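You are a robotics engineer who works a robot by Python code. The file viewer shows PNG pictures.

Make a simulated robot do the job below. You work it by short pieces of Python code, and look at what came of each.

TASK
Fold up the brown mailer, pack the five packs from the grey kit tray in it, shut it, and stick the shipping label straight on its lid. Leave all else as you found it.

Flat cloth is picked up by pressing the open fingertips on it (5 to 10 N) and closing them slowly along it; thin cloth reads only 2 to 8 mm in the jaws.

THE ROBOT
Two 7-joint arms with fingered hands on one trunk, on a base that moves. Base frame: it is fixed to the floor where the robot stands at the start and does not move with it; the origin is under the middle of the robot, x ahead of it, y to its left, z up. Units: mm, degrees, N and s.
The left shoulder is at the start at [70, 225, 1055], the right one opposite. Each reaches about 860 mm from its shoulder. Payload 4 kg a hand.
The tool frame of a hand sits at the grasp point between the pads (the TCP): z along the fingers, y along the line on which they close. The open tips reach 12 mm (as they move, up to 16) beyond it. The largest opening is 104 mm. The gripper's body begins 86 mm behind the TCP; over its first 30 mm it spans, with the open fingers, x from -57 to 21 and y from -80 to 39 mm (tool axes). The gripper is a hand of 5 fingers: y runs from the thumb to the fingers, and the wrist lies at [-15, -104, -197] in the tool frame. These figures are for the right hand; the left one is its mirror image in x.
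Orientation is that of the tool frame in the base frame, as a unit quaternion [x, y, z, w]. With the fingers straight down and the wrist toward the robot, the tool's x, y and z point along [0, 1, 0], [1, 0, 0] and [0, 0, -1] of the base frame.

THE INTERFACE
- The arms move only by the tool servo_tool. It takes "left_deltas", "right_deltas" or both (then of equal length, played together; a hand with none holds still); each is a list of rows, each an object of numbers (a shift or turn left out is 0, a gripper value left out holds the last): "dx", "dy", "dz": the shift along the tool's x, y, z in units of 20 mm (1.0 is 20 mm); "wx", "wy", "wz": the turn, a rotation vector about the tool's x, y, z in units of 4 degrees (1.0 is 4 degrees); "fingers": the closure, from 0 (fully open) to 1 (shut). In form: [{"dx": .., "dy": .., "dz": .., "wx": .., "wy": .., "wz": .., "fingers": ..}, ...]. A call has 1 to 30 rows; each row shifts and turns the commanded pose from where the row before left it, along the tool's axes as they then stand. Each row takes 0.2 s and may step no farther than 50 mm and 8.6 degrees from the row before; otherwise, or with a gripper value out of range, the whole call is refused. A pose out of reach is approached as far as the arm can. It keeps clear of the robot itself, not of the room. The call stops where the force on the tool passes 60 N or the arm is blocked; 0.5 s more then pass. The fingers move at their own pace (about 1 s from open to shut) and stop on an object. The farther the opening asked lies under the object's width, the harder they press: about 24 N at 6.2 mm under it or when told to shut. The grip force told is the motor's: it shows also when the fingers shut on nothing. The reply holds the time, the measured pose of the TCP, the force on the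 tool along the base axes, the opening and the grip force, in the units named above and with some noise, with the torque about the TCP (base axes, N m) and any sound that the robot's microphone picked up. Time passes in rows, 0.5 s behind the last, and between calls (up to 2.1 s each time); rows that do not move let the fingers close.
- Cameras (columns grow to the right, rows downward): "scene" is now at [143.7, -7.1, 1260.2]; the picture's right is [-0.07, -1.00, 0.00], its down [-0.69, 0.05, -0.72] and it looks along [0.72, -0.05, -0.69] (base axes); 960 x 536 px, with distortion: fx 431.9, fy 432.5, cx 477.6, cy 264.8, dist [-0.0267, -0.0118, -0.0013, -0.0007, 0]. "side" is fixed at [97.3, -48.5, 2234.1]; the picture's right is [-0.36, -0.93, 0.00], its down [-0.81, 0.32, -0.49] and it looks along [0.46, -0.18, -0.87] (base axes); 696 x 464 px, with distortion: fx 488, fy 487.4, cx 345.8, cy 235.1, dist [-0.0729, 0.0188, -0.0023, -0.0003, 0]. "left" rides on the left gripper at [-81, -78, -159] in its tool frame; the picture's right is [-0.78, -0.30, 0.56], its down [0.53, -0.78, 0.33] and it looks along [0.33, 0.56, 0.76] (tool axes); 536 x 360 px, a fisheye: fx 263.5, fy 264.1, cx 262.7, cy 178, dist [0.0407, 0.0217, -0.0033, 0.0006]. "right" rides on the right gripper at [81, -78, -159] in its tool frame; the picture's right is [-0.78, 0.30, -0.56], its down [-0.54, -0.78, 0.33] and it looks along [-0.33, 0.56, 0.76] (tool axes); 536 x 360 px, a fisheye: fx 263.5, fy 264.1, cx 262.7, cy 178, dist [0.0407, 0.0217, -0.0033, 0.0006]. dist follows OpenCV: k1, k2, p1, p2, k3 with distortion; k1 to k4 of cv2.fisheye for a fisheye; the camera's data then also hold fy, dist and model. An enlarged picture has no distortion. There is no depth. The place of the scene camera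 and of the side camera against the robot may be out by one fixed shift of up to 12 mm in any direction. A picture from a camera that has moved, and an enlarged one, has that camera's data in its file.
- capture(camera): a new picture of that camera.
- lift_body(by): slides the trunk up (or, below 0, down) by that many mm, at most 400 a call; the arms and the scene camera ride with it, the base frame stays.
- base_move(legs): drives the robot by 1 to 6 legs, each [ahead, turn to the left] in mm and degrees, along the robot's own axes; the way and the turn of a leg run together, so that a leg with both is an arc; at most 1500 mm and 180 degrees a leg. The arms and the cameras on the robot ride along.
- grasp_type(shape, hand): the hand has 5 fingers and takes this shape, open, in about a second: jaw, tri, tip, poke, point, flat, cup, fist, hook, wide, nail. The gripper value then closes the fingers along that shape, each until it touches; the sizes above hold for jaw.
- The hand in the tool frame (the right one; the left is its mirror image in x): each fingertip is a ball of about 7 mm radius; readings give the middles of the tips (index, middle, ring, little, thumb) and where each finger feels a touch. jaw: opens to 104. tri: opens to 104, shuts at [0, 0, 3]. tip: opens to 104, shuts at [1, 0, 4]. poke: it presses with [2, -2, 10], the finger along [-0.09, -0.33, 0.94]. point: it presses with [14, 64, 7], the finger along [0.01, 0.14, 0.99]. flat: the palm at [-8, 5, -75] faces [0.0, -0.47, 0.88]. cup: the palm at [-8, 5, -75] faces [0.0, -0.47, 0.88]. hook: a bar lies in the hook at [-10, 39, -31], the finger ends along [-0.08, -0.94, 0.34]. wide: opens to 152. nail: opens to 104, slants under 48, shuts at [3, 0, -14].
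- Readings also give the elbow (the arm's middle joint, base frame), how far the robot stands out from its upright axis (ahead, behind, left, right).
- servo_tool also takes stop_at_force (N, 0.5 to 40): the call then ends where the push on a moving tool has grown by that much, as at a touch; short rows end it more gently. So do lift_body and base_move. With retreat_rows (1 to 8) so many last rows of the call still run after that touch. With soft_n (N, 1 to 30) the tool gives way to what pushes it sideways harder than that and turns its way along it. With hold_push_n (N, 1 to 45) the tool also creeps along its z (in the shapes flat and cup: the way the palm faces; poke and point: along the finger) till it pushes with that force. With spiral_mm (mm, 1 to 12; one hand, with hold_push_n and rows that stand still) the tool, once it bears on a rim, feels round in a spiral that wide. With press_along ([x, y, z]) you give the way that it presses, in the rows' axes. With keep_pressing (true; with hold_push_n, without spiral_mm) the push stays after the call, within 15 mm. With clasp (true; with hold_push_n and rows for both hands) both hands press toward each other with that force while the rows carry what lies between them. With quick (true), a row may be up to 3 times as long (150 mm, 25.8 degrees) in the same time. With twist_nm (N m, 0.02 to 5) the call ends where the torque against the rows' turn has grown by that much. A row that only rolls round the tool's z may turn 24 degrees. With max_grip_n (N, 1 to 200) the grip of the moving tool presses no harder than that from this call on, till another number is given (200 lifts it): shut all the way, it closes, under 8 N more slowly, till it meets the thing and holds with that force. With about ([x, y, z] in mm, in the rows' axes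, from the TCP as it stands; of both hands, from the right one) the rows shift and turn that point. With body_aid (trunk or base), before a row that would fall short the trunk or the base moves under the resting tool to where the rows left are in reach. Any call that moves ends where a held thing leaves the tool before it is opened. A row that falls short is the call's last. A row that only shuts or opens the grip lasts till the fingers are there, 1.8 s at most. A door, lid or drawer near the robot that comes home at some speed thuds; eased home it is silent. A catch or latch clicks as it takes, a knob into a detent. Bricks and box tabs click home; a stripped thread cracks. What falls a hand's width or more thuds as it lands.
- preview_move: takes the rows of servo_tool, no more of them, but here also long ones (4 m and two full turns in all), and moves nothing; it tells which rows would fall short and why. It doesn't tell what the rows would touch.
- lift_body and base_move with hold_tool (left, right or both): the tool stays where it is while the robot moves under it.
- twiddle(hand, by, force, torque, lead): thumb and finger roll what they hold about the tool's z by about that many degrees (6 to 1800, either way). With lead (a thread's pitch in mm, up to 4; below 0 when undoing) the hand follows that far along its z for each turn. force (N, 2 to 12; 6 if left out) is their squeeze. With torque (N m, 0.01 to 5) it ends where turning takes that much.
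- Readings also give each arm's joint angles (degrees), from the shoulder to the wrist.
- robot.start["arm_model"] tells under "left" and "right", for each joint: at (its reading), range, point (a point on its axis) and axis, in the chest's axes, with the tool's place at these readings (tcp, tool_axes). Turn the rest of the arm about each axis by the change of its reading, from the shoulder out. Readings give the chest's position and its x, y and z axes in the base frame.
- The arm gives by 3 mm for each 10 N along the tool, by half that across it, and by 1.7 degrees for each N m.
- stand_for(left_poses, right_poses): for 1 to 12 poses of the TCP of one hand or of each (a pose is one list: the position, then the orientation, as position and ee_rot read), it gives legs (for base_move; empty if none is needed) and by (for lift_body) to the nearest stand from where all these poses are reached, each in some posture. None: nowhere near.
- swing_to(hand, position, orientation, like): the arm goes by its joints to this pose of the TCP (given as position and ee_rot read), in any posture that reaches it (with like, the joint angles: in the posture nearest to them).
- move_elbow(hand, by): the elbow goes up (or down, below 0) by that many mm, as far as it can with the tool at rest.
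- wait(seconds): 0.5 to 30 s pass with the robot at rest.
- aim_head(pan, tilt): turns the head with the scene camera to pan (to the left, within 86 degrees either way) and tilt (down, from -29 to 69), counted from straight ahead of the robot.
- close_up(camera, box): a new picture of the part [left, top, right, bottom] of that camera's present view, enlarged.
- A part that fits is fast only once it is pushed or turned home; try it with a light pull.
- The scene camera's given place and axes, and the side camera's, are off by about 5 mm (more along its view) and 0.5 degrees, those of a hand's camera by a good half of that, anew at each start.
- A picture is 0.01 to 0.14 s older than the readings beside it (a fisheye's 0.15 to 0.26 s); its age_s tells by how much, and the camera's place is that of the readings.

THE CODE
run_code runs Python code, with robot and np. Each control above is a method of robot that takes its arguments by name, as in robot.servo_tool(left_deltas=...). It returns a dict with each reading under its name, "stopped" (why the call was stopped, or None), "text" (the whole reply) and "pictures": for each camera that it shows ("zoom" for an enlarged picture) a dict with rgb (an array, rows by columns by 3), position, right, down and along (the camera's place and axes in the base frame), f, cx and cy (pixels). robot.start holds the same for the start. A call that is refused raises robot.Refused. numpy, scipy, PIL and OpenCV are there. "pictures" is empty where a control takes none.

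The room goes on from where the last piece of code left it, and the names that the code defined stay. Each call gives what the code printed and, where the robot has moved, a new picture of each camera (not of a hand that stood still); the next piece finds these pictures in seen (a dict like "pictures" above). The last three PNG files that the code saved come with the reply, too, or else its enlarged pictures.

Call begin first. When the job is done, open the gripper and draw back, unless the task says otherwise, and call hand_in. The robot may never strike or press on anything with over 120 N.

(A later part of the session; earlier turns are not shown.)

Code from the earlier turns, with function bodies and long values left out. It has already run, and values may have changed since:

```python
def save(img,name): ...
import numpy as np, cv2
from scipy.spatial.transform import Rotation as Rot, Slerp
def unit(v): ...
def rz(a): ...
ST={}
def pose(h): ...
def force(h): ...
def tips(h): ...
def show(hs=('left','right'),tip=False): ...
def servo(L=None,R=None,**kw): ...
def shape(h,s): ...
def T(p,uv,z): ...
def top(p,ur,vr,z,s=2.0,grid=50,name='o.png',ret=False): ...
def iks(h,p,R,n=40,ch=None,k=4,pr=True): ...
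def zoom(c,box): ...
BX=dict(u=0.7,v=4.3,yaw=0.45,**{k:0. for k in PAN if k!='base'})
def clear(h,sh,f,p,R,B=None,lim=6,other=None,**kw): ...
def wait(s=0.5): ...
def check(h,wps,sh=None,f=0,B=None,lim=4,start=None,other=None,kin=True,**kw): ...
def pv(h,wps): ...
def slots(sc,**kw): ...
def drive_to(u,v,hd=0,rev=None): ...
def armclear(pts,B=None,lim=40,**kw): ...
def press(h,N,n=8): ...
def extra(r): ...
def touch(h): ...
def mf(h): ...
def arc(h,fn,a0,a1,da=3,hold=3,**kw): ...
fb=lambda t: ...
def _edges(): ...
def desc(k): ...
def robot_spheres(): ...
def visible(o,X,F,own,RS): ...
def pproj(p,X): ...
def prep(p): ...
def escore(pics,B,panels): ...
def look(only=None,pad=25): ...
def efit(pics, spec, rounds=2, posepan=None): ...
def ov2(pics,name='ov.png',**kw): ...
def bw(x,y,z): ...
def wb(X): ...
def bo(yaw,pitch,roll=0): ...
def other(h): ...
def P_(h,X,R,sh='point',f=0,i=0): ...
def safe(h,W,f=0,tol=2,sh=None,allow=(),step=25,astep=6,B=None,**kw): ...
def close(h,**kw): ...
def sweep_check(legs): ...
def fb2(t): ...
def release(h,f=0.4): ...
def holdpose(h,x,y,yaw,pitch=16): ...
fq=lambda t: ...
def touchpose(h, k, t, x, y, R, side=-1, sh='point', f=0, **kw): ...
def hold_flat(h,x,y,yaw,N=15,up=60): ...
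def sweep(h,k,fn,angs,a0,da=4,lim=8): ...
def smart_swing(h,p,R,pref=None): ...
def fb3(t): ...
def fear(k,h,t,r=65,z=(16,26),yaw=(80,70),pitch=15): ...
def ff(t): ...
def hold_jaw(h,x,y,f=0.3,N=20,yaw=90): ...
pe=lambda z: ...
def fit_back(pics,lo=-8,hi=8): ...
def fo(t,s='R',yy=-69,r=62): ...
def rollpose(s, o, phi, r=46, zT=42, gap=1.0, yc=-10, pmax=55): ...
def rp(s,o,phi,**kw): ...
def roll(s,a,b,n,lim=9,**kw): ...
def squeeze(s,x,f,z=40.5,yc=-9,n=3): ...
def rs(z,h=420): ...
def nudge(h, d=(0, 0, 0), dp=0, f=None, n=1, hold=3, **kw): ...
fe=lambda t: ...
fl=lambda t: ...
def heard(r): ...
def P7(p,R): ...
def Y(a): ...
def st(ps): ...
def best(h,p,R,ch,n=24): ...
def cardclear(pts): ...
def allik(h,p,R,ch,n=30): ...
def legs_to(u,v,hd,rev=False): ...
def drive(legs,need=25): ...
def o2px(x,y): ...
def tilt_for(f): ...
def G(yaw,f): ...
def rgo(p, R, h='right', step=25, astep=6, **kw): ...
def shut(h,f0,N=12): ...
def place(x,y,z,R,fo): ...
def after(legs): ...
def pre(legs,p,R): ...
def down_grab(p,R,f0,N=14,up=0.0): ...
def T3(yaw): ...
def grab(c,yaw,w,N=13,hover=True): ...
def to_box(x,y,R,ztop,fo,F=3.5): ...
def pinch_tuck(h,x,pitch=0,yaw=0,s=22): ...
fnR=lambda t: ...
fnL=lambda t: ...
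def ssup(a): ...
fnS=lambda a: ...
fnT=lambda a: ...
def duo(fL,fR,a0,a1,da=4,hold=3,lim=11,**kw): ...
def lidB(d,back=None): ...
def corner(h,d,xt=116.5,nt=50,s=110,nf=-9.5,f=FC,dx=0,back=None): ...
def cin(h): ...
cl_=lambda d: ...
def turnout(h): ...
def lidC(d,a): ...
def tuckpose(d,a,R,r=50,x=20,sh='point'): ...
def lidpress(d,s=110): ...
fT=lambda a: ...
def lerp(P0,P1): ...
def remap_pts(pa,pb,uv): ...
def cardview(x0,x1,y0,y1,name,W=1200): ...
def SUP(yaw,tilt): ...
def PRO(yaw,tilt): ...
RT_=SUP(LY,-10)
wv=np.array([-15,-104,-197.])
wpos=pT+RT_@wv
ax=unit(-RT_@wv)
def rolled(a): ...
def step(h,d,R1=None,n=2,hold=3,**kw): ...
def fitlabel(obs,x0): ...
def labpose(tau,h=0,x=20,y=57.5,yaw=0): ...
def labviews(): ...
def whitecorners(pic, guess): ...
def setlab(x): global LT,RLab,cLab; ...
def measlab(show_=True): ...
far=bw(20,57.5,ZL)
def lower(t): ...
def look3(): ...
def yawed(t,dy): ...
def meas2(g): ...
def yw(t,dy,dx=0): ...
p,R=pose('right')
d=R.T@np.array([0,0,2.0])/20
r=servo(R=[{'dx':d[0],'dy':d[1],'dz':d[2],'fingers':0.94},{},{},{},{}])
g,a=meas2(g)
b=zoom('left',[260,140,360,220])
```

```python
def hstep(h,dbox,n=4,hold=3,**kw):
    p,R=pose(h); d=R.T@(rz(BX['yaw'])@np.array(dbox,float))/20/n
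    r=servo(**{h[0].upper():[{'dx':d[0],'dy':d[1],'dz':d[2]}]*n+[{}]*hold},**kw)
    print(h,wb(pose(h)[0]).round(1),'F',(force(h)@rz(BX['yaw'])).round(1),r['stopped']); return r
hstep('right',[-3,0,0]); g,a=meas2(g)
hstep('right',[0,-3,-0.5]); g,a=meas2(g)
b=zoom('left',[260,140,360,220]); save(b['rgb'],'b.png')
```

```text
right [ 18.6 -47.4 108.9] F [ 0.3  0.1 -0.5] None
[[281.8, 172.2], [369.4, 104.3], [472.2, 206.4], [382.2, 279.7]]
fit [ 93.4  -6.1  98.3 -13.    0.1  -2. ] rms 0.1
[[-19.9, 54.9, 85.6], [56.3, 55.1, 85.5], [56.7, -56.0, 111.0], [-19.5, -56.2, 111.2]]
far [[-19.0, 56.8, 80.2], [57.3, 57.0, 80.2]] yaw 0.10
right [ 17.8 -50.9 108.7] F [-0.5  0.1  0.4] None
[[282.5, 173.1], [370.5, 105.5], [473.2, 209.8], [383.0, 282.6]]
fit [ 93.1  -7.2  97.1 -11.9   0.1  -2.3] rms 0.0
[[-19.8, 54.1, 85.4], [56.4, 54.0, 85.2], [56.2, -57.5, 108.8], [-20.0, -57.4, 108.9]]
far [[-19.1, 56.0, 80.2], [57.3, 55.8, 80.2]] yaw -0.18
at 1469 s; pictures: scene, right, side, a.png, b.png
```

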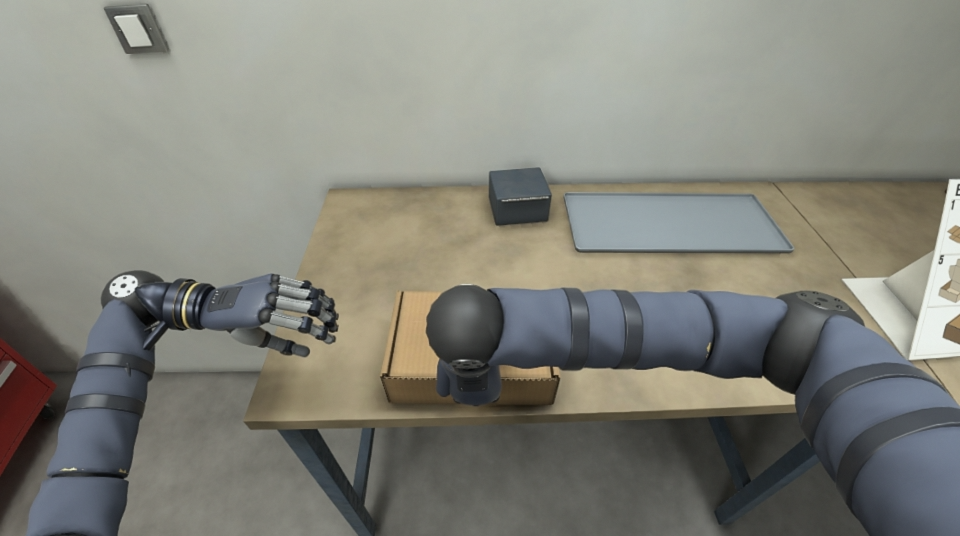

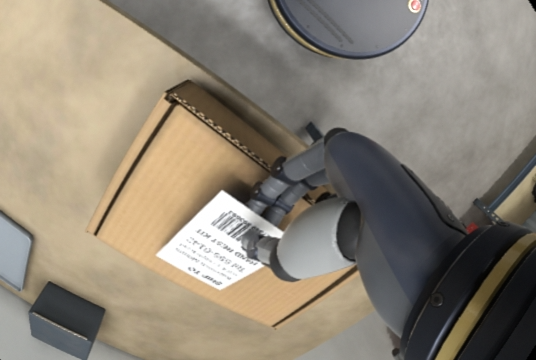

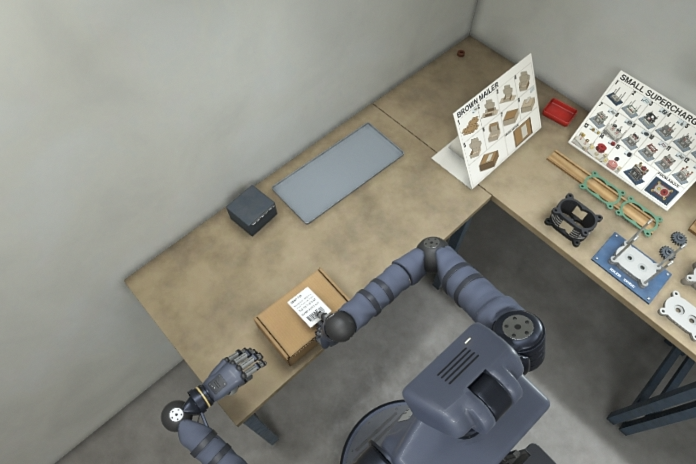

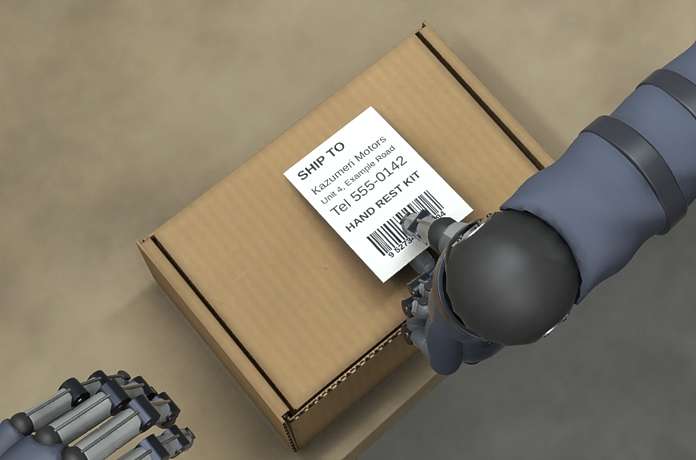

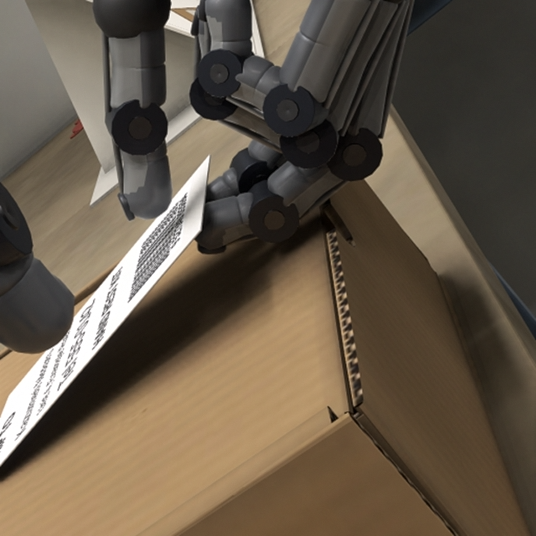

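```python
for i in range(2):
    hstep('right',[0,-3,-0.3]); g,a=meas2(g)
b=zoom('left',[260,140,360,220]); save(b['rgb'],'b.png')
```

```text
right [ 18.2 -52.1 108.1] F [-0.9  0.2 -0.3] None
[[282.8, 173.5], [371.0, 106.1], [473.3, 210.4], [382.9, 283.1]]
fit [ 92.9  -7.7  97.4 -12.1   0.1  -2.4] rms 0.1
[[-19.9, 53.7, 85.5], [56.3, 53.4, 85.4], [55.9, -58.1, 109.3], [-20.3, -57.8, 109.4]]
far [[-19.1, 55.6, 80.2], [57.3, 55.2, 80.2]] yaw -0.34
right [ 19.3 -56.5 105.5] F [ 0.6 -0.7  1.1] None
[[283.5, 174.3], [371.4, 106.6], [474.6, 212.2], [384.5, 285.0]]
fit [ 93.1  -8.3  95.8 -11.1   0.1  -2.3] rms 0.0
[[-19.8, 53.2, 84.9], [56.4, 53.1, 84.8], [56.3, -58.8, 106.7], [-19.9, -58.7, 106.8]]
far [[-19.1, 54.9, 80.2], [57.3, 54.7, 80.2]] yaw -0.11
at 1472 s; pictures: scene, right, side, a.png, b.png
```

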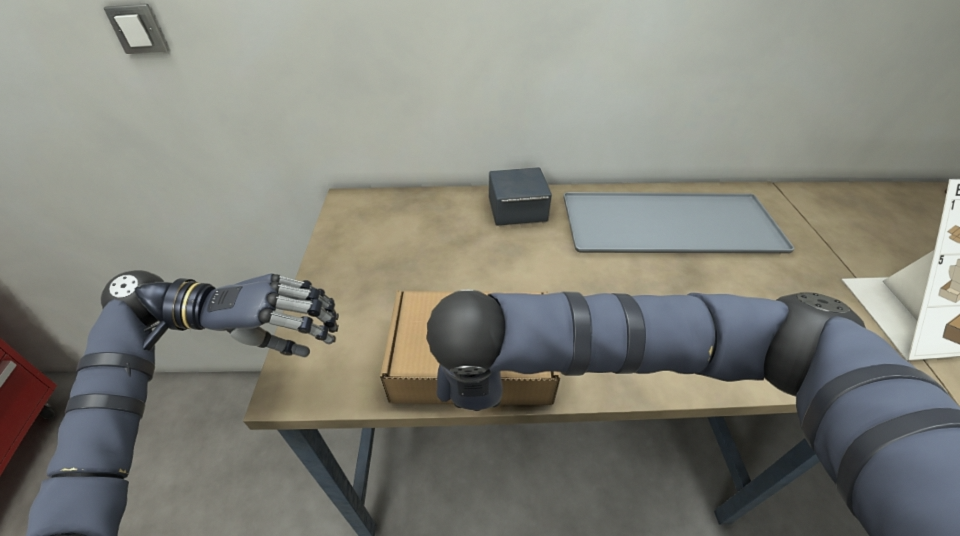

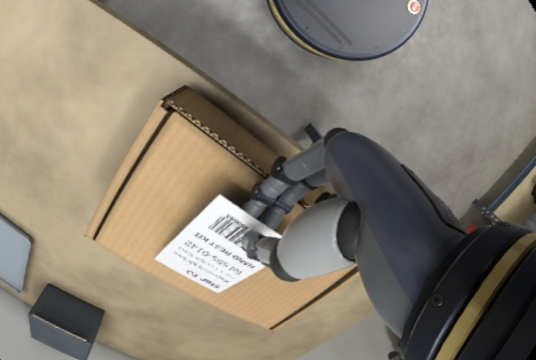

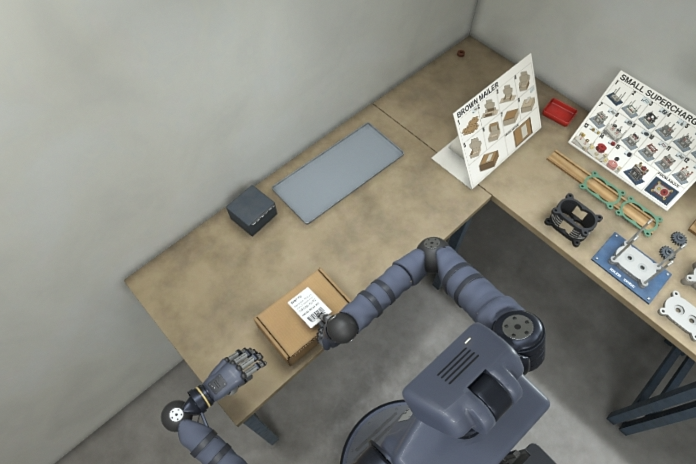

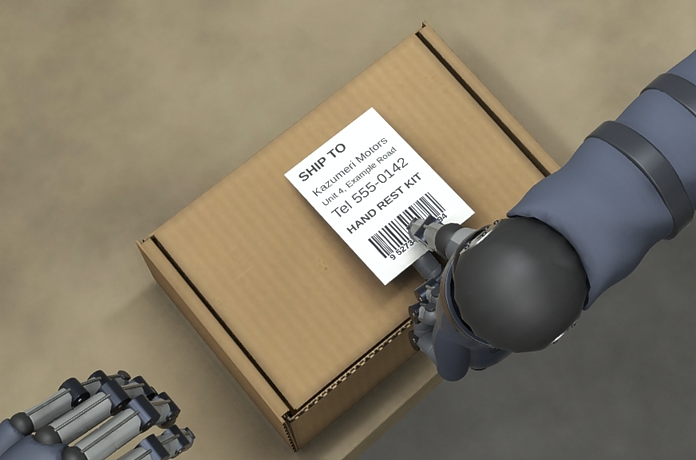

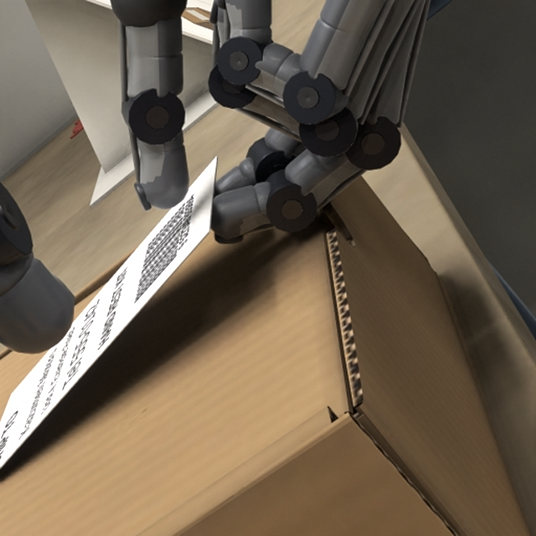

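```python
hstep('right',[0,-3,0.3]); g,a=meas2(g)
hstep('right',[0,-3,0.0]); 
a=zoom('side',[250,262,355,368]); save(a['rgb'],'a.png')
b=zoom('left',[260,140,360,220]); save(b['rgb'],'b.png')
```

```text
right [ 18.9 -59.8 108.5] F [ 0.1 -0.   1.5] None
[[283.6, 174.5], [371.6, 106.8], [474.9, 213.0], [384.9, 285.8]]
fit [ 93.1  -8.6  95.5 -10.7   0.1  -2.3] rms 0.0
[[-19.8, 53.0, 85.0], [56.4, 52.9, 84.9], [56.2, -59.2, 106.0], [-20.0, -59.1, 106.1]]
far [[-19.1, 54.7, 80.2], [57.3, 54.5, 80.2]] yaw -0.15
right [ 20.8 -62.7 107.8] F [-0.  -0.4  0.8] None
at 1475 s; pictures: scene, right, side, a.png, b.png
```

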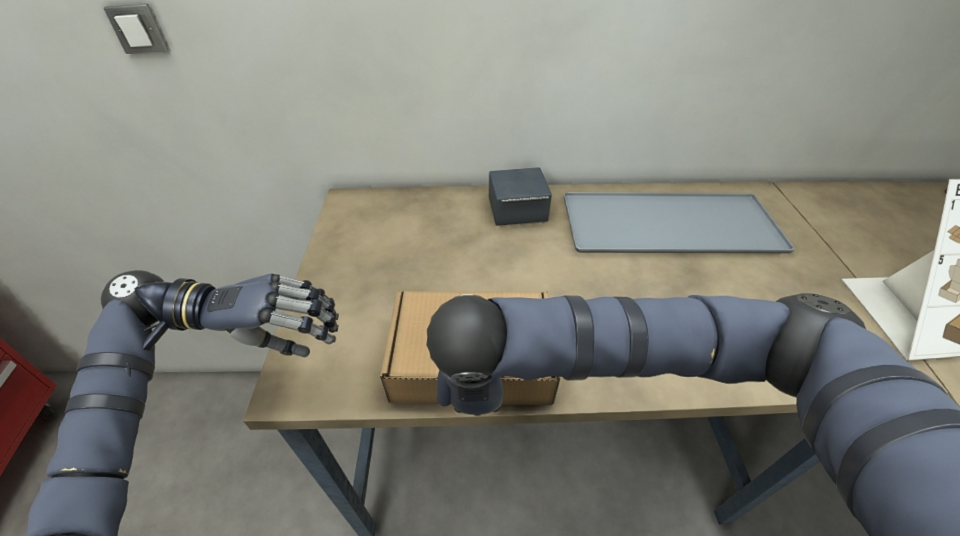

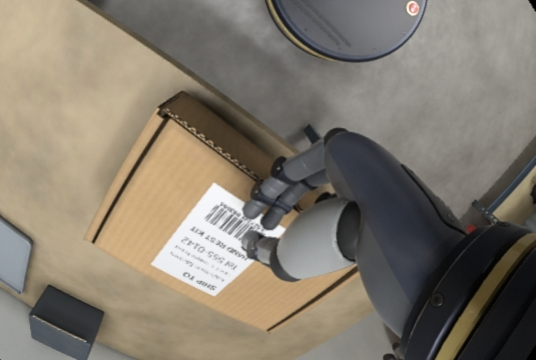

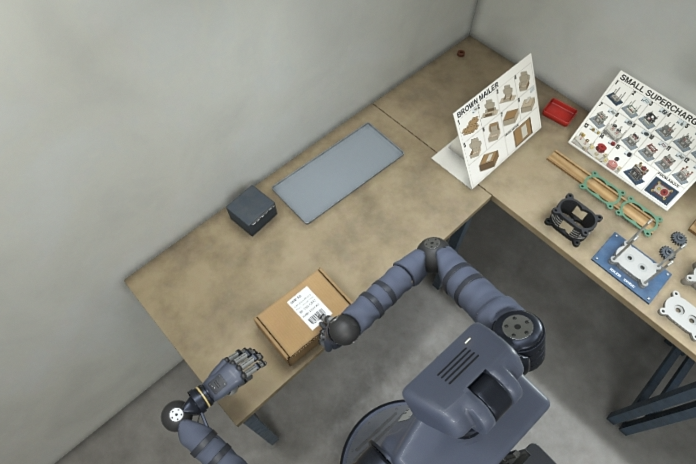

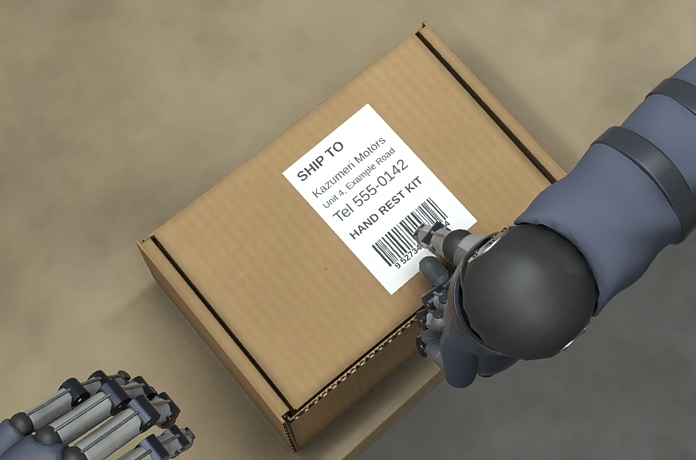

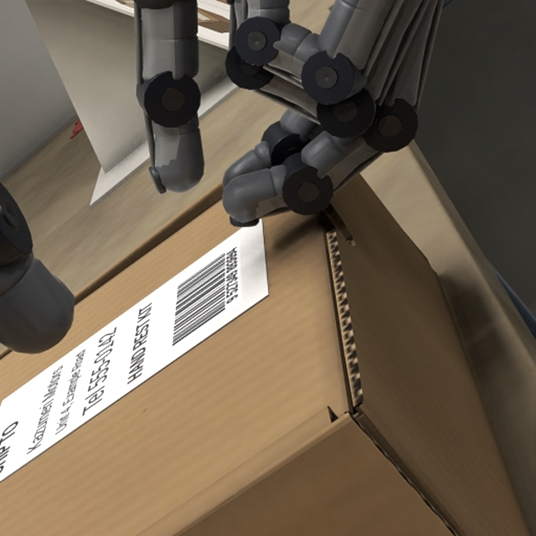

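```python
hstep('right',[0,-3,12],n=3,hold=0); hstep('right',[0,-35,45],n=5,hold=2)
a=zoom('side',[250,262,355,368]); g=[(282,173),(368,103),(477,222),(391,295)]
for _ in range(2):
    ca=whitecorners(a,g); g=[q if c is None else c for c,q in zip(ca,g)]
print(ca)
zs=[80.0,80.0,77.4,77.4]
Cb=np.array([wb(T(a,g[i],zs[i])) for i in range(4)]); print(Cb.round(1), Cb.mean(0))
for i in range(4):
    e=Cb[(i+1)%4]-Cb[i]; print('edge',i,'len %.1f ang %.2f'%(np.hypot(*e[:2]),(np.degrees(np.arctan2(e[1],e[0]))+45)%90-45))
im=top(a,(-80,230),(-130,130),78.7,3,20,'t.png'); show('right')
```

```text
right [ 18.7 -64.9 120.2] F [-1.1  0.8  0.4] None
right [  20.1 -100.   165.7] F [ 0.2 -0.1  0. ] None
[(281.5, 172.8000030517578), (367.29998779296875, 102.80000305175781), (477.1000061035156, 220.60000610351562), (390.8999938964844, 294.6000061035156)]
[[-19.4  56.7  80. ]
 [ 56.9  58.9  80. ]
 [ 60.  -55.8  77.4]
 [-16.3 -57.9  77.4]] [20.3  0.5 78.7]
edge 0 len 76.4 ang 1.63
edge 1 len 114.7 ang 1.53
edge 2 len 76.3 ang 1.61
edge 3 len 114.7 ang 1.56
R p [  91.3 -105.5  165.7] z [  1  84 -54] y [  1 -54 -84] F [ 0.2 -0.1  0. ] open 8.9 grip 0.0 tri q [  72   15  -86  122   55 -103  -82] elb [ 380 -173  319]
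at 1478 s; pictures: scene, right, side, t.png
```

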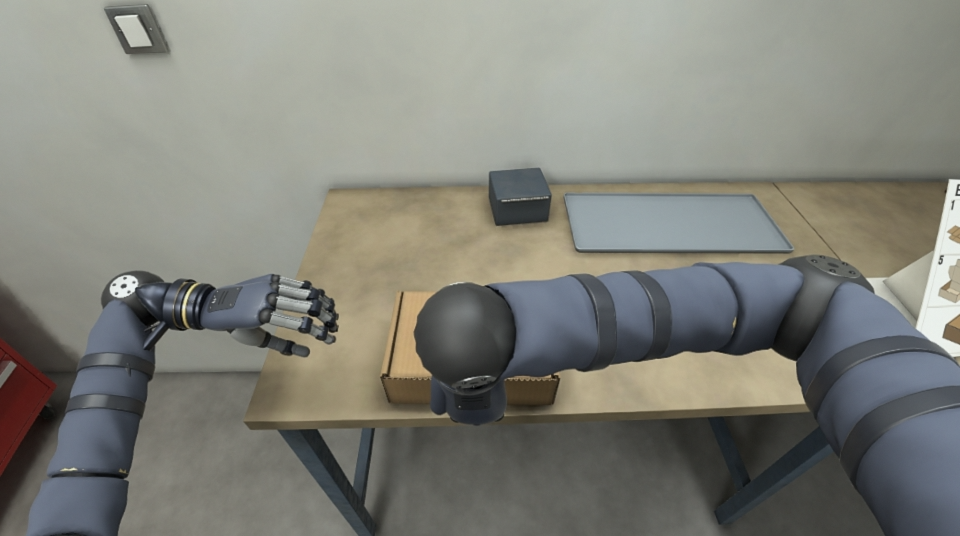

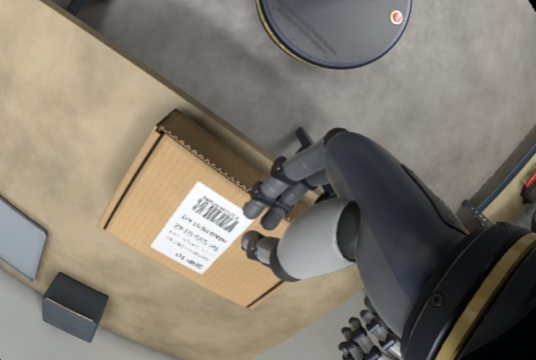

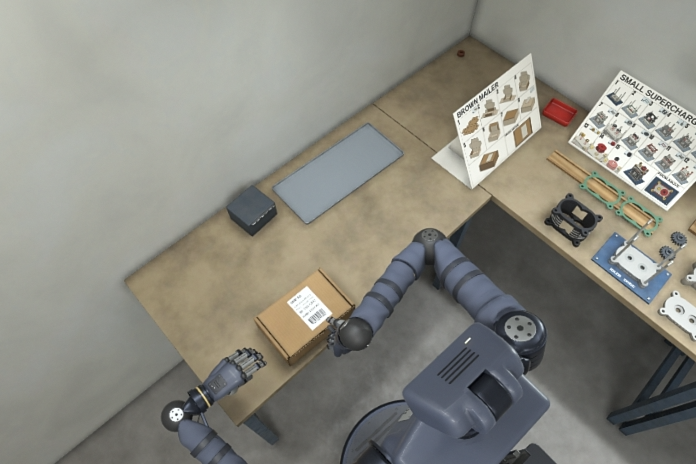

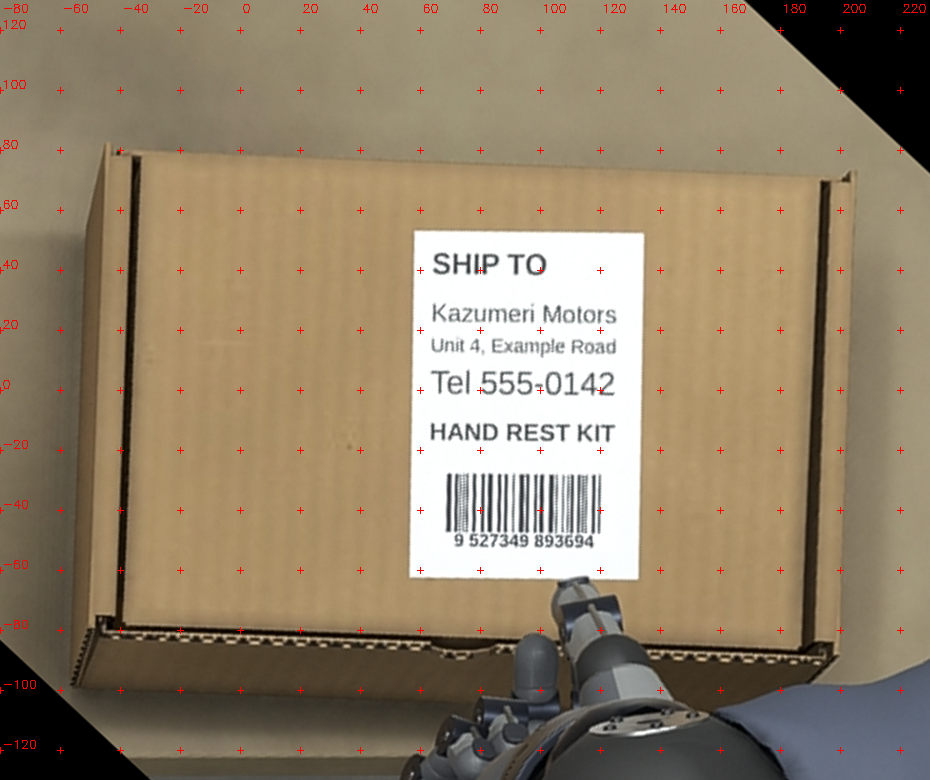

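```python
p,R=pose('right')
print(ax,RT_.round(2),wpos,wv)
W=[(p+[60,10,40],R),(np.array([270,-40,230.]),rz(15)@R)]
safe('right',W,f=0.94,sh='jaw'); show('right')
for yaw,pitch in ((50,35),(35,40),(60,30)):
    o=iks('right',np.array([290,-10,220.]),bo(yaw,pitch),n=30,pr=False)
    print(yaw,pitch,[(round(x[0]),np.round(x[1]).tolist()) for x in o[:4]])
```

```text
[-0.   1.  -0.3] [[ 1.  -0.  -0.1]
 [ 0.1  0.2  1. ]
 [ 0.  -1.   0.2]] [ 307.2 -112.5  308.2] [ -15. -104. -197.]
check right 22 {} ik err 0 margin 11
  preview: every row is in reach
R p [270.4 -39.4 229.8] z [-21  81 -55] y [ 15 -52 -84] F [-0.6 -0.2  0.2] open 8.9 grip 0.0 tri q [  81   54  -77  126   72  -87 -126] elb [ 561 -278  383]
50 35 [(31, [87.0, 75.0, -104.0, 113.0, -27.0, 10.0, 107.0]), (31, [77.0, 75.0, -92.0, 113.0, -41.0, 12.0, 119.0]), (31, [17.0, 19.0, 13.0, 113.0, 71.0, -80.0, -37.0]), (31, [17.0, 20.0, 12.0, 113.0, 72.0, -78.0, -37.0])]
35 40 [(21, [71.0, 77.0, -90.0, 123.0, -16.0, -13.0, 94.0]), (21, [31.0, 72.0, -45.0, 123.0, 29.0, -14.0, 43.0]), (21, [24.0, 70.0, -37.0, 123.0, 37.0, -16.0, 33.0]), (21, [7.0, 28.0, 5.0, 123.0, 60.0, -54.0, -20.0])]
60 30 [(38, [57.0, 70.0, -63.0, 106.0, -54.0, 33.0, 127.0]), (38, [76.0, 72.0, -86.0, 106.0, -42.0, 28.0, 118.0]), (38, [28.0, 55.0, -21.0, 106.0, 102.0, -52.0, -41.0]), (38, [29.0, 56.0, -22.0, 106.0, 103.0, -52.0, -41.0])]
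at 1480 s; pictures: scene, right, side
```

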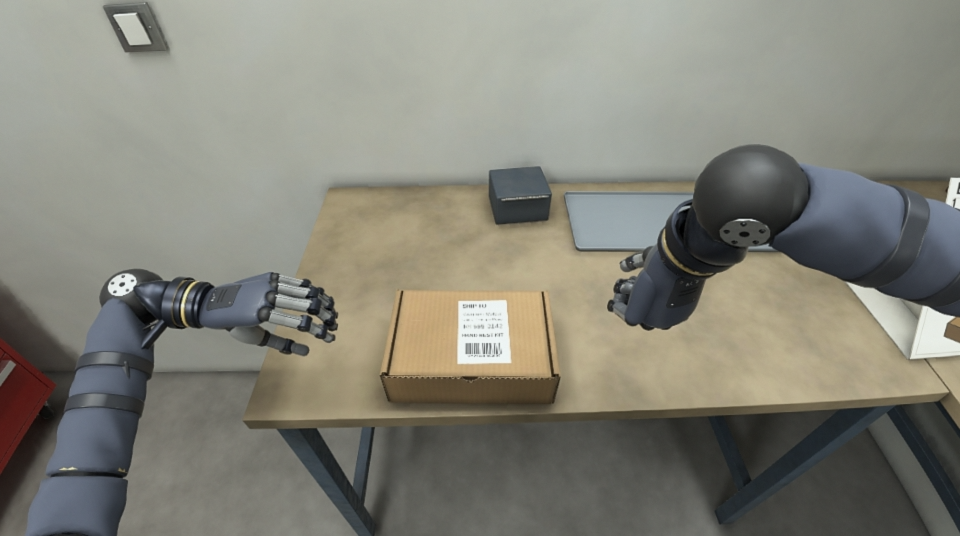

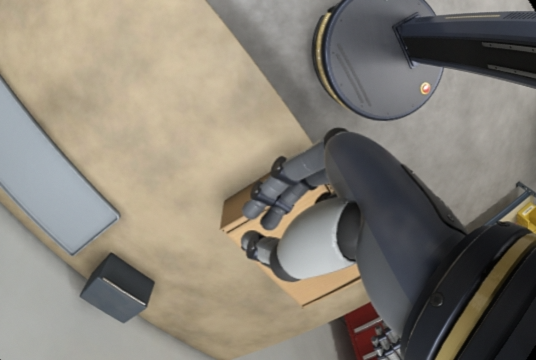

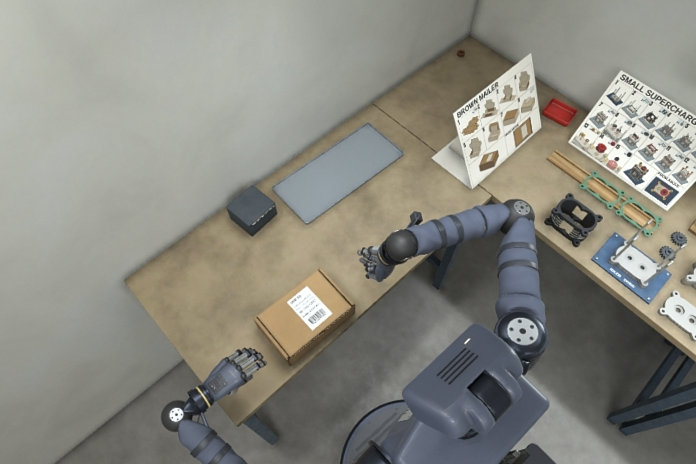

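```python
p,R=pose('right'); w0=p+R@wv; print(w0, ST['right_joint angles'])
Rg=bo(35,40)
def rollpath(w_end,Rg,n=12):
    # roll about the wrist-to-TCP direction positively
    out=[]
    Rrel=Rot.from_matrix(Rg@R.T).as_rotvec(); print(np.degrees(Rrel))
    return Rrel
rollpath(None,Rg)
W=[rolled(a) for a in range(0,181,15)]
print([np.round(x[0]).tolist() for x in W][::3], np.degrees(Rot.from_matrix(W[0][1]@R.T).as_rotvec()))
check('right',W,sh='jaw',f=0.94,lim=30,other=other('right')); pv('right',W)
```

```text
[ 280.5 -148.7  424.2] [80.6, 53.9, -76.9, 126.0, 72.1, -86.7, -126.2]
[ -50.4  116.5 -111.2]
[[300.0, 100.0, 240.0], [300.0, 100.0, 240.0], [300.0, 100.0, 240.0], [300.0, 100.0, 240.0], [300.0, 100.0, 240.0]] [42.3  8.6 -8. ]
check right 51 {} ik err 0 margin 18
  preview: every row is in reach
at 1480 s; pictures: scene, side
```

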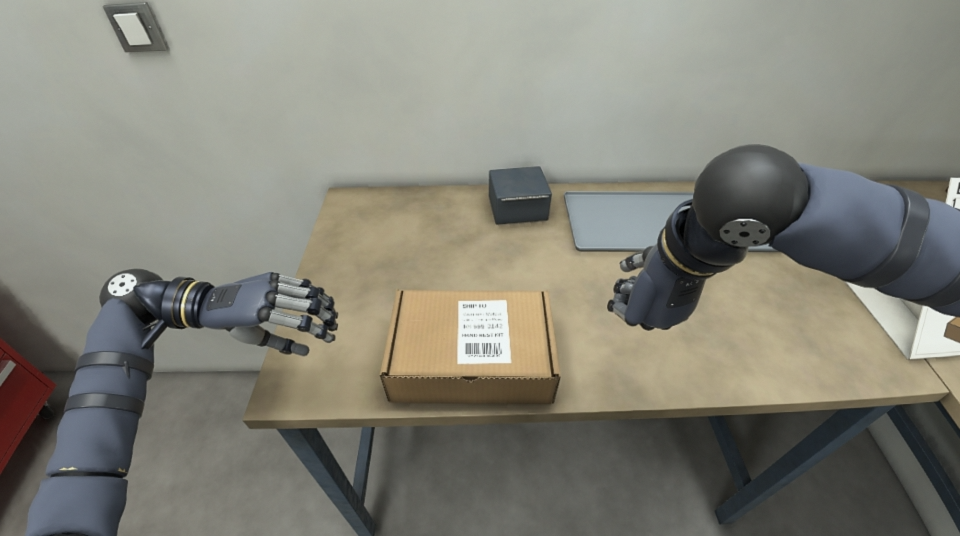

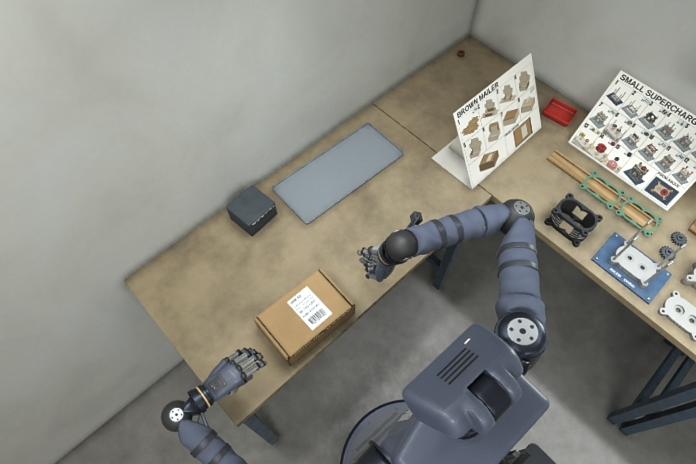

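```python
safe('right',W,f=0.94,sh='jaw'); show('right')
print(wb(tips('right')).round(0))
for yaw,pitch in ((45,10),(45,20),(30,10),(60,10),(60,20)):
    for h,s in (('right',1),('left',-1)):
        P=P_(h,bw(20,0,88),bo(s*yaw,pitch))
        o=iks(h,P[0],P[1],n=20,pr=False); print(h,yaw,pitch,[(round(x[0]),np.round(x[1]).tolist()) for x in o[:2]], clear(h,'point',0,*P,lim=12))
```

```text
check right 51 {} ik err 0 margin 18
  preview: every row is in reach
R p [297.4 100.3 239.5] z [  4  70 -71] y [-1 71 70] F [ 0.1 -0.2 -0.1] open 8.9 grip 0.1 tri q [ 20  13 -10 115  -3 -52  16] elb [ 369 -351  117]
[[209. 123. 243.]
 [227. 124. 244.]
 [243.  70. 275.]
 [254.  65. 279.]
 [219. 108. 229.]]
right 45 10 [(30, [28.0, 34.0, -44.0, 114.0, 39.0, -61.0, 8.0]), (30, [37.0, 40.0, -57.0, 114.0, 40.0, -54.0, 18.0])] {'lid': ('indextip', 2.7)}
left 45 10 [(30, [28.0, 32.0, -44.0, 114.0, 38.0, -61.0, 8.0]), (30, [37.0, 38.0, -56.0, 114.0, 39.0, -55.0, 17.0])] {'lid': ('indextip', 2.7)}
right 45 20 [(30, [18.0, 33.0, -38.0, 114.0, 37.0, -47.0, 1.0]), (30, [35.0, 45.0, -62.0, 114.0, 31.0, -37.0, 25.0])] {'lid': ('indextip', 2.7)}
left 45 20 [(30, [39.0, 44.0, -66.0, 114.0, 29.0, -36.0, 28.0]), (30, [18.0, 32.0, -39.0, 114.0, 36.0, -48.0, 1.0])] {'lid': ('indextip', 2.7)}
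right 30 10 [(24, [30.0, 34.0, -54.0, 120.0, 20.0, -67.0, 35.0]), (24, [12.0, 15.0, -30.0, 120.0, 15.0, -75.0, 9.0])] {'lid': ('indextip', 2.7)}
left 30 10 [(25, [14.0, 16.0, -33.0, 119.0, 15.0, -75.0, 12.0]), (25, [30.0, 32.0, -54.0, 119.0, 19.0, -68.0, 34.0])] {'lid': ('indextip', 2.7)}
right 60 10 [(39, [45.0, 42.0, -61.0, 105.0, 65.0, -47.0, -9.0]), (28, [17.0, 5.0, -10.0, 105.0, 42.0, -86.0, -39.0])] {'lid': ('indextip', 2.7)}
left 60 10 [(39, [45.0, 40.0, -61.0, 105.0, 64.0, -48.0, -8.0]), (26, [18.0, 3.0, -10.0, 105.0, 40.0, -86.0, -40.0])] {'lid': ('indextip', 2.7)}
right 60 20 [(40, [48.0, 47.0, -72.0, 104.0, 70.0, -27.0, -12.0]), (39, [14.0, 16.0, -16.0, 104.0, 56.0, -67.0, -39.0])] {'lid': ('indextip', 2.7)}
left 60 20 [(40, [48.0, 46.0, -72.0, 104.0, 69.0, -27.0, -12.0]), (38, [15.0, 15.0, -16.0, 104.0, 55.0, -68.0, -40.0])] {'lid': ('indextip', 2.7)}
at 1490 s; pictures: scene, right, side
```

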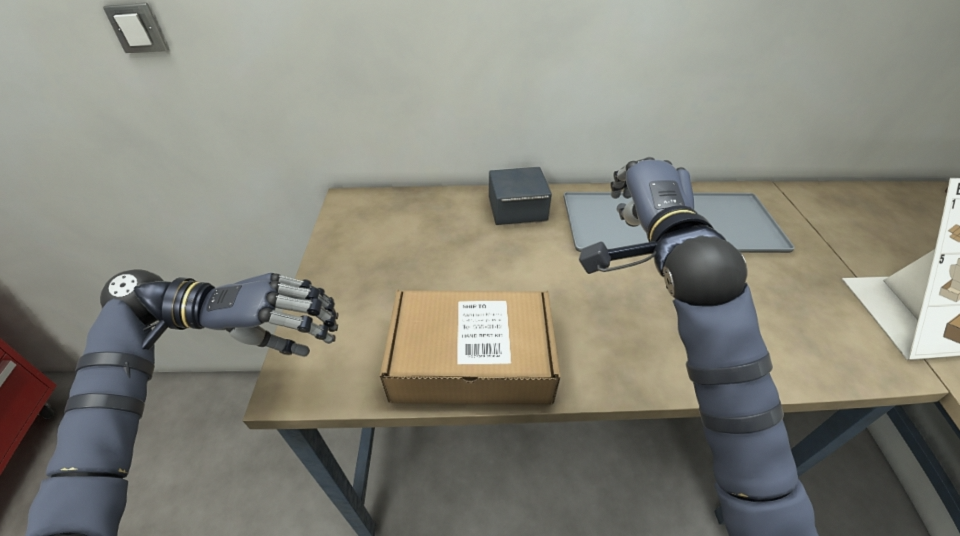

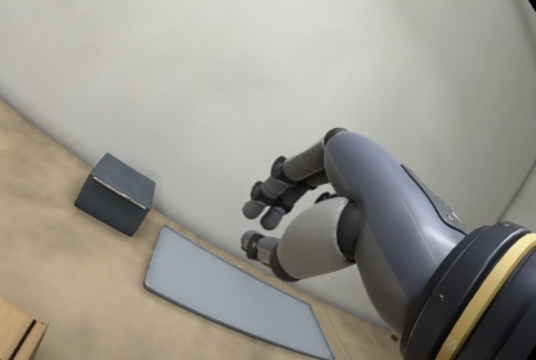

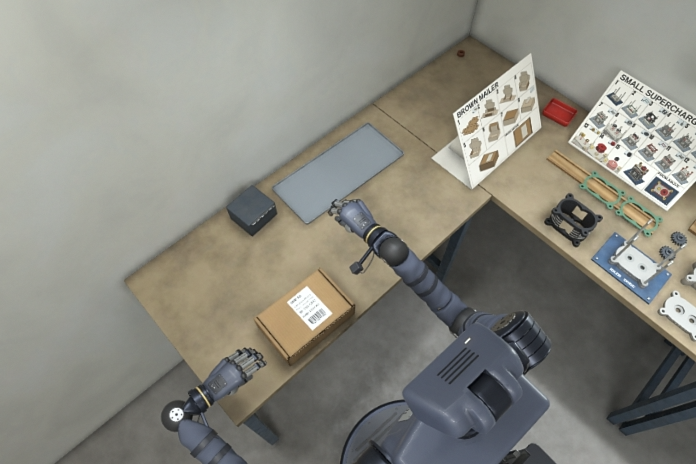

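```python
shape('right','point'); show('right')
Rp=bo(50,15)
W=[P_('right',bw(150,20,190),Rp),P_('right',bw(24,-49,130),Rp),P_('right',bw(24,-49,95),Rp)]
safe('right',W); wait(0.6); show('right'); print(wb(tips('right')[0]).round(1), mf('right'))
a=zoom('scene',[430,280,540,390]); save(a['rgb'],'a.png')
```

```text
R p [297.2 100.1 239.6] z [  4  70 -71] y [-1 71 70] F [ 0.2 -0.7 -0.4] open 0.1 grip 0.0 point q [ 20  13 -10 115  -3 -52  15] elb [ 369 -351  117]
check right 35 {} ik err 0 margin 19
  preview: every row is in reach
R p [155.1 -86.3  74.7] z [-19  18 -96] y [-71  65  26] F [-0.8 -0.3 -0.4] open 96.2 grip 0.0 point q [ 12  32 -31 122  41 -59  -6] elb [ 469 -404  138]
[ 28.  -49.9  91.7] [-0.2  0.5  0.1]
at 1496 s; pictures: scene, right, side, a.png
```

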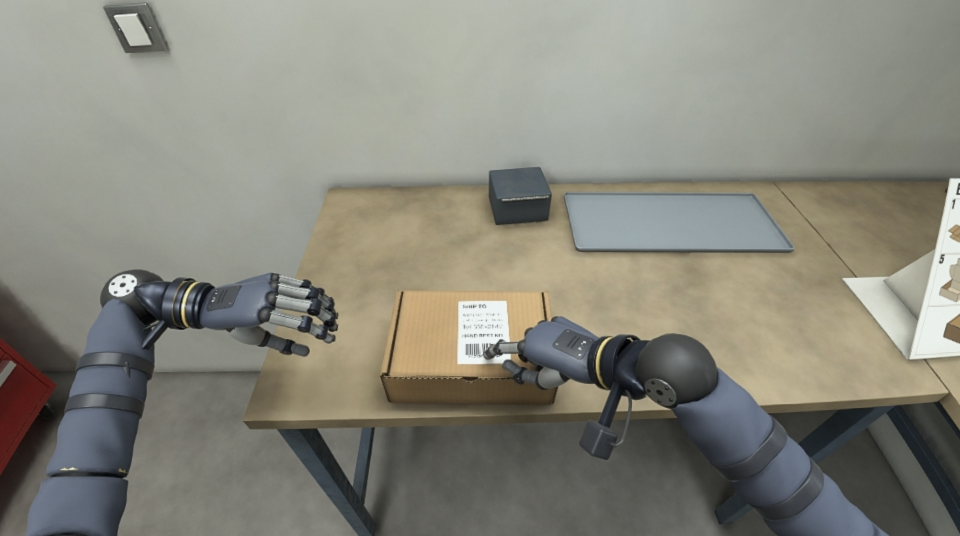

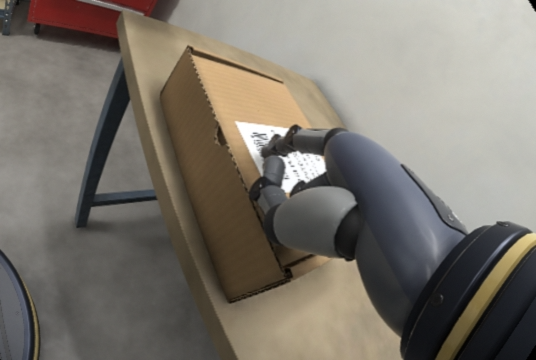

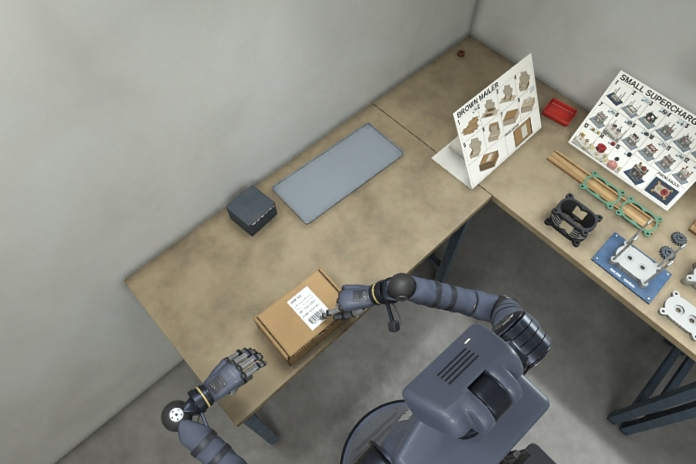

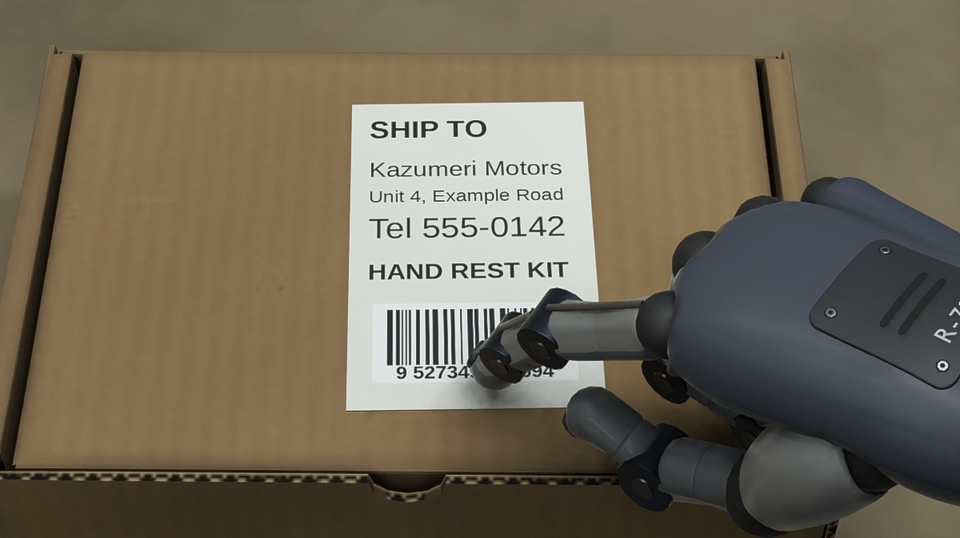

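```python
print(wb(tips('right')).round(1))
def labscene(g=[(352,104),(583,101),(607,408),(346,410)],name='a.png'):
    a=zoom('scene',[430,280,540,390]); save(a['rgb'],name)
    gl=cv2.GaussianBlur(cv2.cvtColor(a['rgb'],cv2.COLOR_RGB2LAB)[...,0].astype(np.float32),(0,0),0.8)
    def edge(p0,p1,z0,z1):
        p0=np.array(p0,float); p1=np.array(p1,float); t=unit(p1-p0); n=np.array([t[1],-t[0]]); pts=[]
        for f in np.linspace(.08,.92,40):
            o=np.arange(-14,14.01,.25); P=p0+(p1-p0)*f+np.outer(o,n); v=cv2.remap(gl,P[:,0].astype(np.float32)[None],P[:,1].astype(np.float32)[None],cv2.INTER_LINEAR)[0]; d=-np.gradient(v); k=d.argmax()
            if d[k]>2.5: w=np.maximum(d[max(0,k-5):k+6],0); pts.append(wb(T(a,(P[max(0,k-5):k+6]*w[:,None]).sum(0)/w.sum(),z0+(z1-z0)*f))[:2])
        l=cv2.fitLine(np.float32(pts),cv2.DIST_HUBER,0,.01,.01).ravel(); return round(float((np.degrees(np.arctan2(l[1],l[0]))+45)%90-45),2),l[2:].round(1).tolist(),len(pts)
    print('far',edge(g[0],g[1],80,80),'left',edge(g[3],g[0],77.4,80),'lid back',edge((90,52),(750,58),80.4,80.4))
    return a
a=labscene()
F0=mf('right').copy()
for i in range(22):
    p,R=pose('right'); d=R.T@np.array([0,0,-0.5])/20
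    servo(R=[{'dx':d[0],'dy':d[1],'dz':d[2]},{},{},{},{},{}]); F=mf('right'); t=touch('right')
    print(i,wb(tips('right')[0]).round(1),F.round(1),t)
    if F[2]>0.55 or t!='-': break
a=labscene()
```

```text
[[ 28.  -49.9  91.7]
 [106.4 -85.1 128.8]
 [118.7 -76.5 132.6]
 [127.5 -67.8 137.5]
 [ 54.4 -77.7 109. ]]
Traceback (most recent call last):
  File "code206", line 13, in <module>
    a=labscene()
  File "code206", line 11, in labscene
    print('far',edge(g[0],g[1],80,80),'left',edge(g[3],g[0],77.4,80),'lid back',edge((90,52),(750,58),80.4,80.4))
                                                                                ~~~~^^^^^^^^^^^^^^^^^^^^^^^^^^^^
  File "code206", line 10, in edge
    l=cv2.fitLine(np.float32(pts),cv2.DIST_HUBER,0,.01,.01).ravel(); return round(float((np.degrees(np.arctan2(l[1],l[0]))+45)%90-45),2),l[2:].round(1).tolist(),len(pts)
      ~~~~~~~~~~~^^^^^^^^^^^^^^^^^^^^^^^^^^^^^^^^^^^^^^^^^^
cv2.error: OpenCV(4.12.0) /io/opencv/modules/imgproc/src/linefit.cpp:618: error: (-215:Assertion failed) npoints2 >= 0 || npoints3 >= 0 in function 'fitLine'
at 1496 s; pictures: a.png
```

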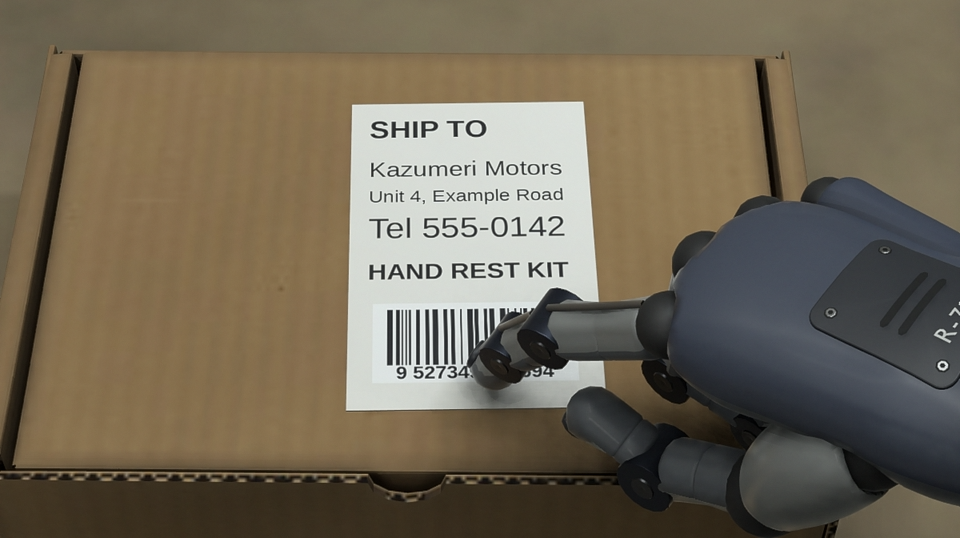

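```python
def labscene(g=[(352,104),(583,101),(607,408),(346,410)],name='a.png'):
    a=zoom('scene',[430,280,540,390]); save(a['rgb'],name)
    gl=cv2.GaussianBlur(cv2.cvtColor(a['rgb'],cv2.COLOR_RGB2LAB)[...,0].astype(np.float32),(0,0),0.8)
    def edge(p0,p1,z0,z1):
        p0=np.array(p0,float); p1=np.array(p1,float); t=unit(p1-p0); n=np.array([t[1],-t[0]]); pts=[]
        for f in np.linspace(.08,.92,40):
            o=np.arange(-14,14.01,.25); P=p0+(p1-p0)*f+np.outer(o,n); v=cv2.remap(gl,P[:,0].astype(np.float32)[None],P[:,1].astype(np.float32)[None],cv2.INTER_LINEAR)[0]; d=-np.gradient(v); k=d.argmax()
            if d[k]>2.: w=np.maximum(d[max(0,k-5):k+6],0); pts.append(wb(T(a,(P[max(0,k-5):k+6]*w[:,None]).sum(0)/w.sum(),z0+(z1-z0)*f))[:2])
        if len(pts)<5: return None
        l=cv2.fitLine(np.float32(pts),cv2.DIST_HUBER,0,.01,.01).ravel(); return round(float((np.degrees(np.arctan2(l[1],l[0]))+45)%90-45),2),np.round(l[2:].astype(float),1).tolist(),len(pts)
    print('far',edge(g[0],g[1],80,80),'left',edge(g[3],g[0],77.4,80),'lid left',edge((15,465),(83,57),76.5,80.4))
    return a
a=labscene()
for i in range(22):
    p,R=pose('right'); d=R.T@np.array([0,0,-0.5])/20
    servo(R=[{'dx':d[0],'dy':d[1],'dz':d[2]},{},{},{},{},{}]); F=mf('right'); t=touch('right')
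    print(i,wb(tips('right')[0]).round(1),F.round(1),t)
    if F[2]>0.55 or t!='-': break
a=labscene()
```

```text
far (1.43, [18.1, 58.7], 40) left (1.54, [-18.3, -9.8], 40) lid left (0.08, [-111.9, -3.7], 40)
0 [ 28.8 -49.7  91.1] [-0.1  0.  -0.1] -
1 [ 28.7 -49.7  91.1] [-0.1  0.2 -0.1] -
2 [ 28.6 -51.   90.4] [ 0.1 -0.1  0.2] -
3 [ 28.5 -51.   90.4] [-0.4 -0.1 -0.1] -
4 [ 27.5 -50.7  88.2] [ 0.1 -0.1 -0.1] -
5 [ 27.5 -50.6  88.2] [ 0.2  0.  -0. ] -
6 [ 27.5 -50.7  88.2] [-0.1  0.1  0.1] -
7 [ 27.8 -51.   89.2] [0.3 0.  0.2] -
8 [ 27.8 -51.   89.2] [ 0.  -0.1 -0.1] -
9 [ 26.6 -50.5  87.7] [-0.1  0.1  0.2] -
10 [ 26.6 -50.5  87.6] [ 0.  -0.1 -0.2] -
11 [ 26.8 -50.7  87.2] [ 0.3 -0.   0.1] -
12 [ 27.7 -50.   86.6] [ 0.2 -0.1  0.4] -
13 [ 27.9 -49.9  86.6] [ 0.3 -0.1  0. ] -
14 [ 26.9 -52.6  84.5] [-0.2 -0.3  0.6] [[13.3, 60.9, 6.5], -, -, -, -]
far (1.44, [17.2, 57.8], 40) left (1.52, [-18.7, -4.1], 40) lid left (0.08, [-111.9, -16.7], 40)
at 1516 s; pictures: scene, right, side, a.png
```

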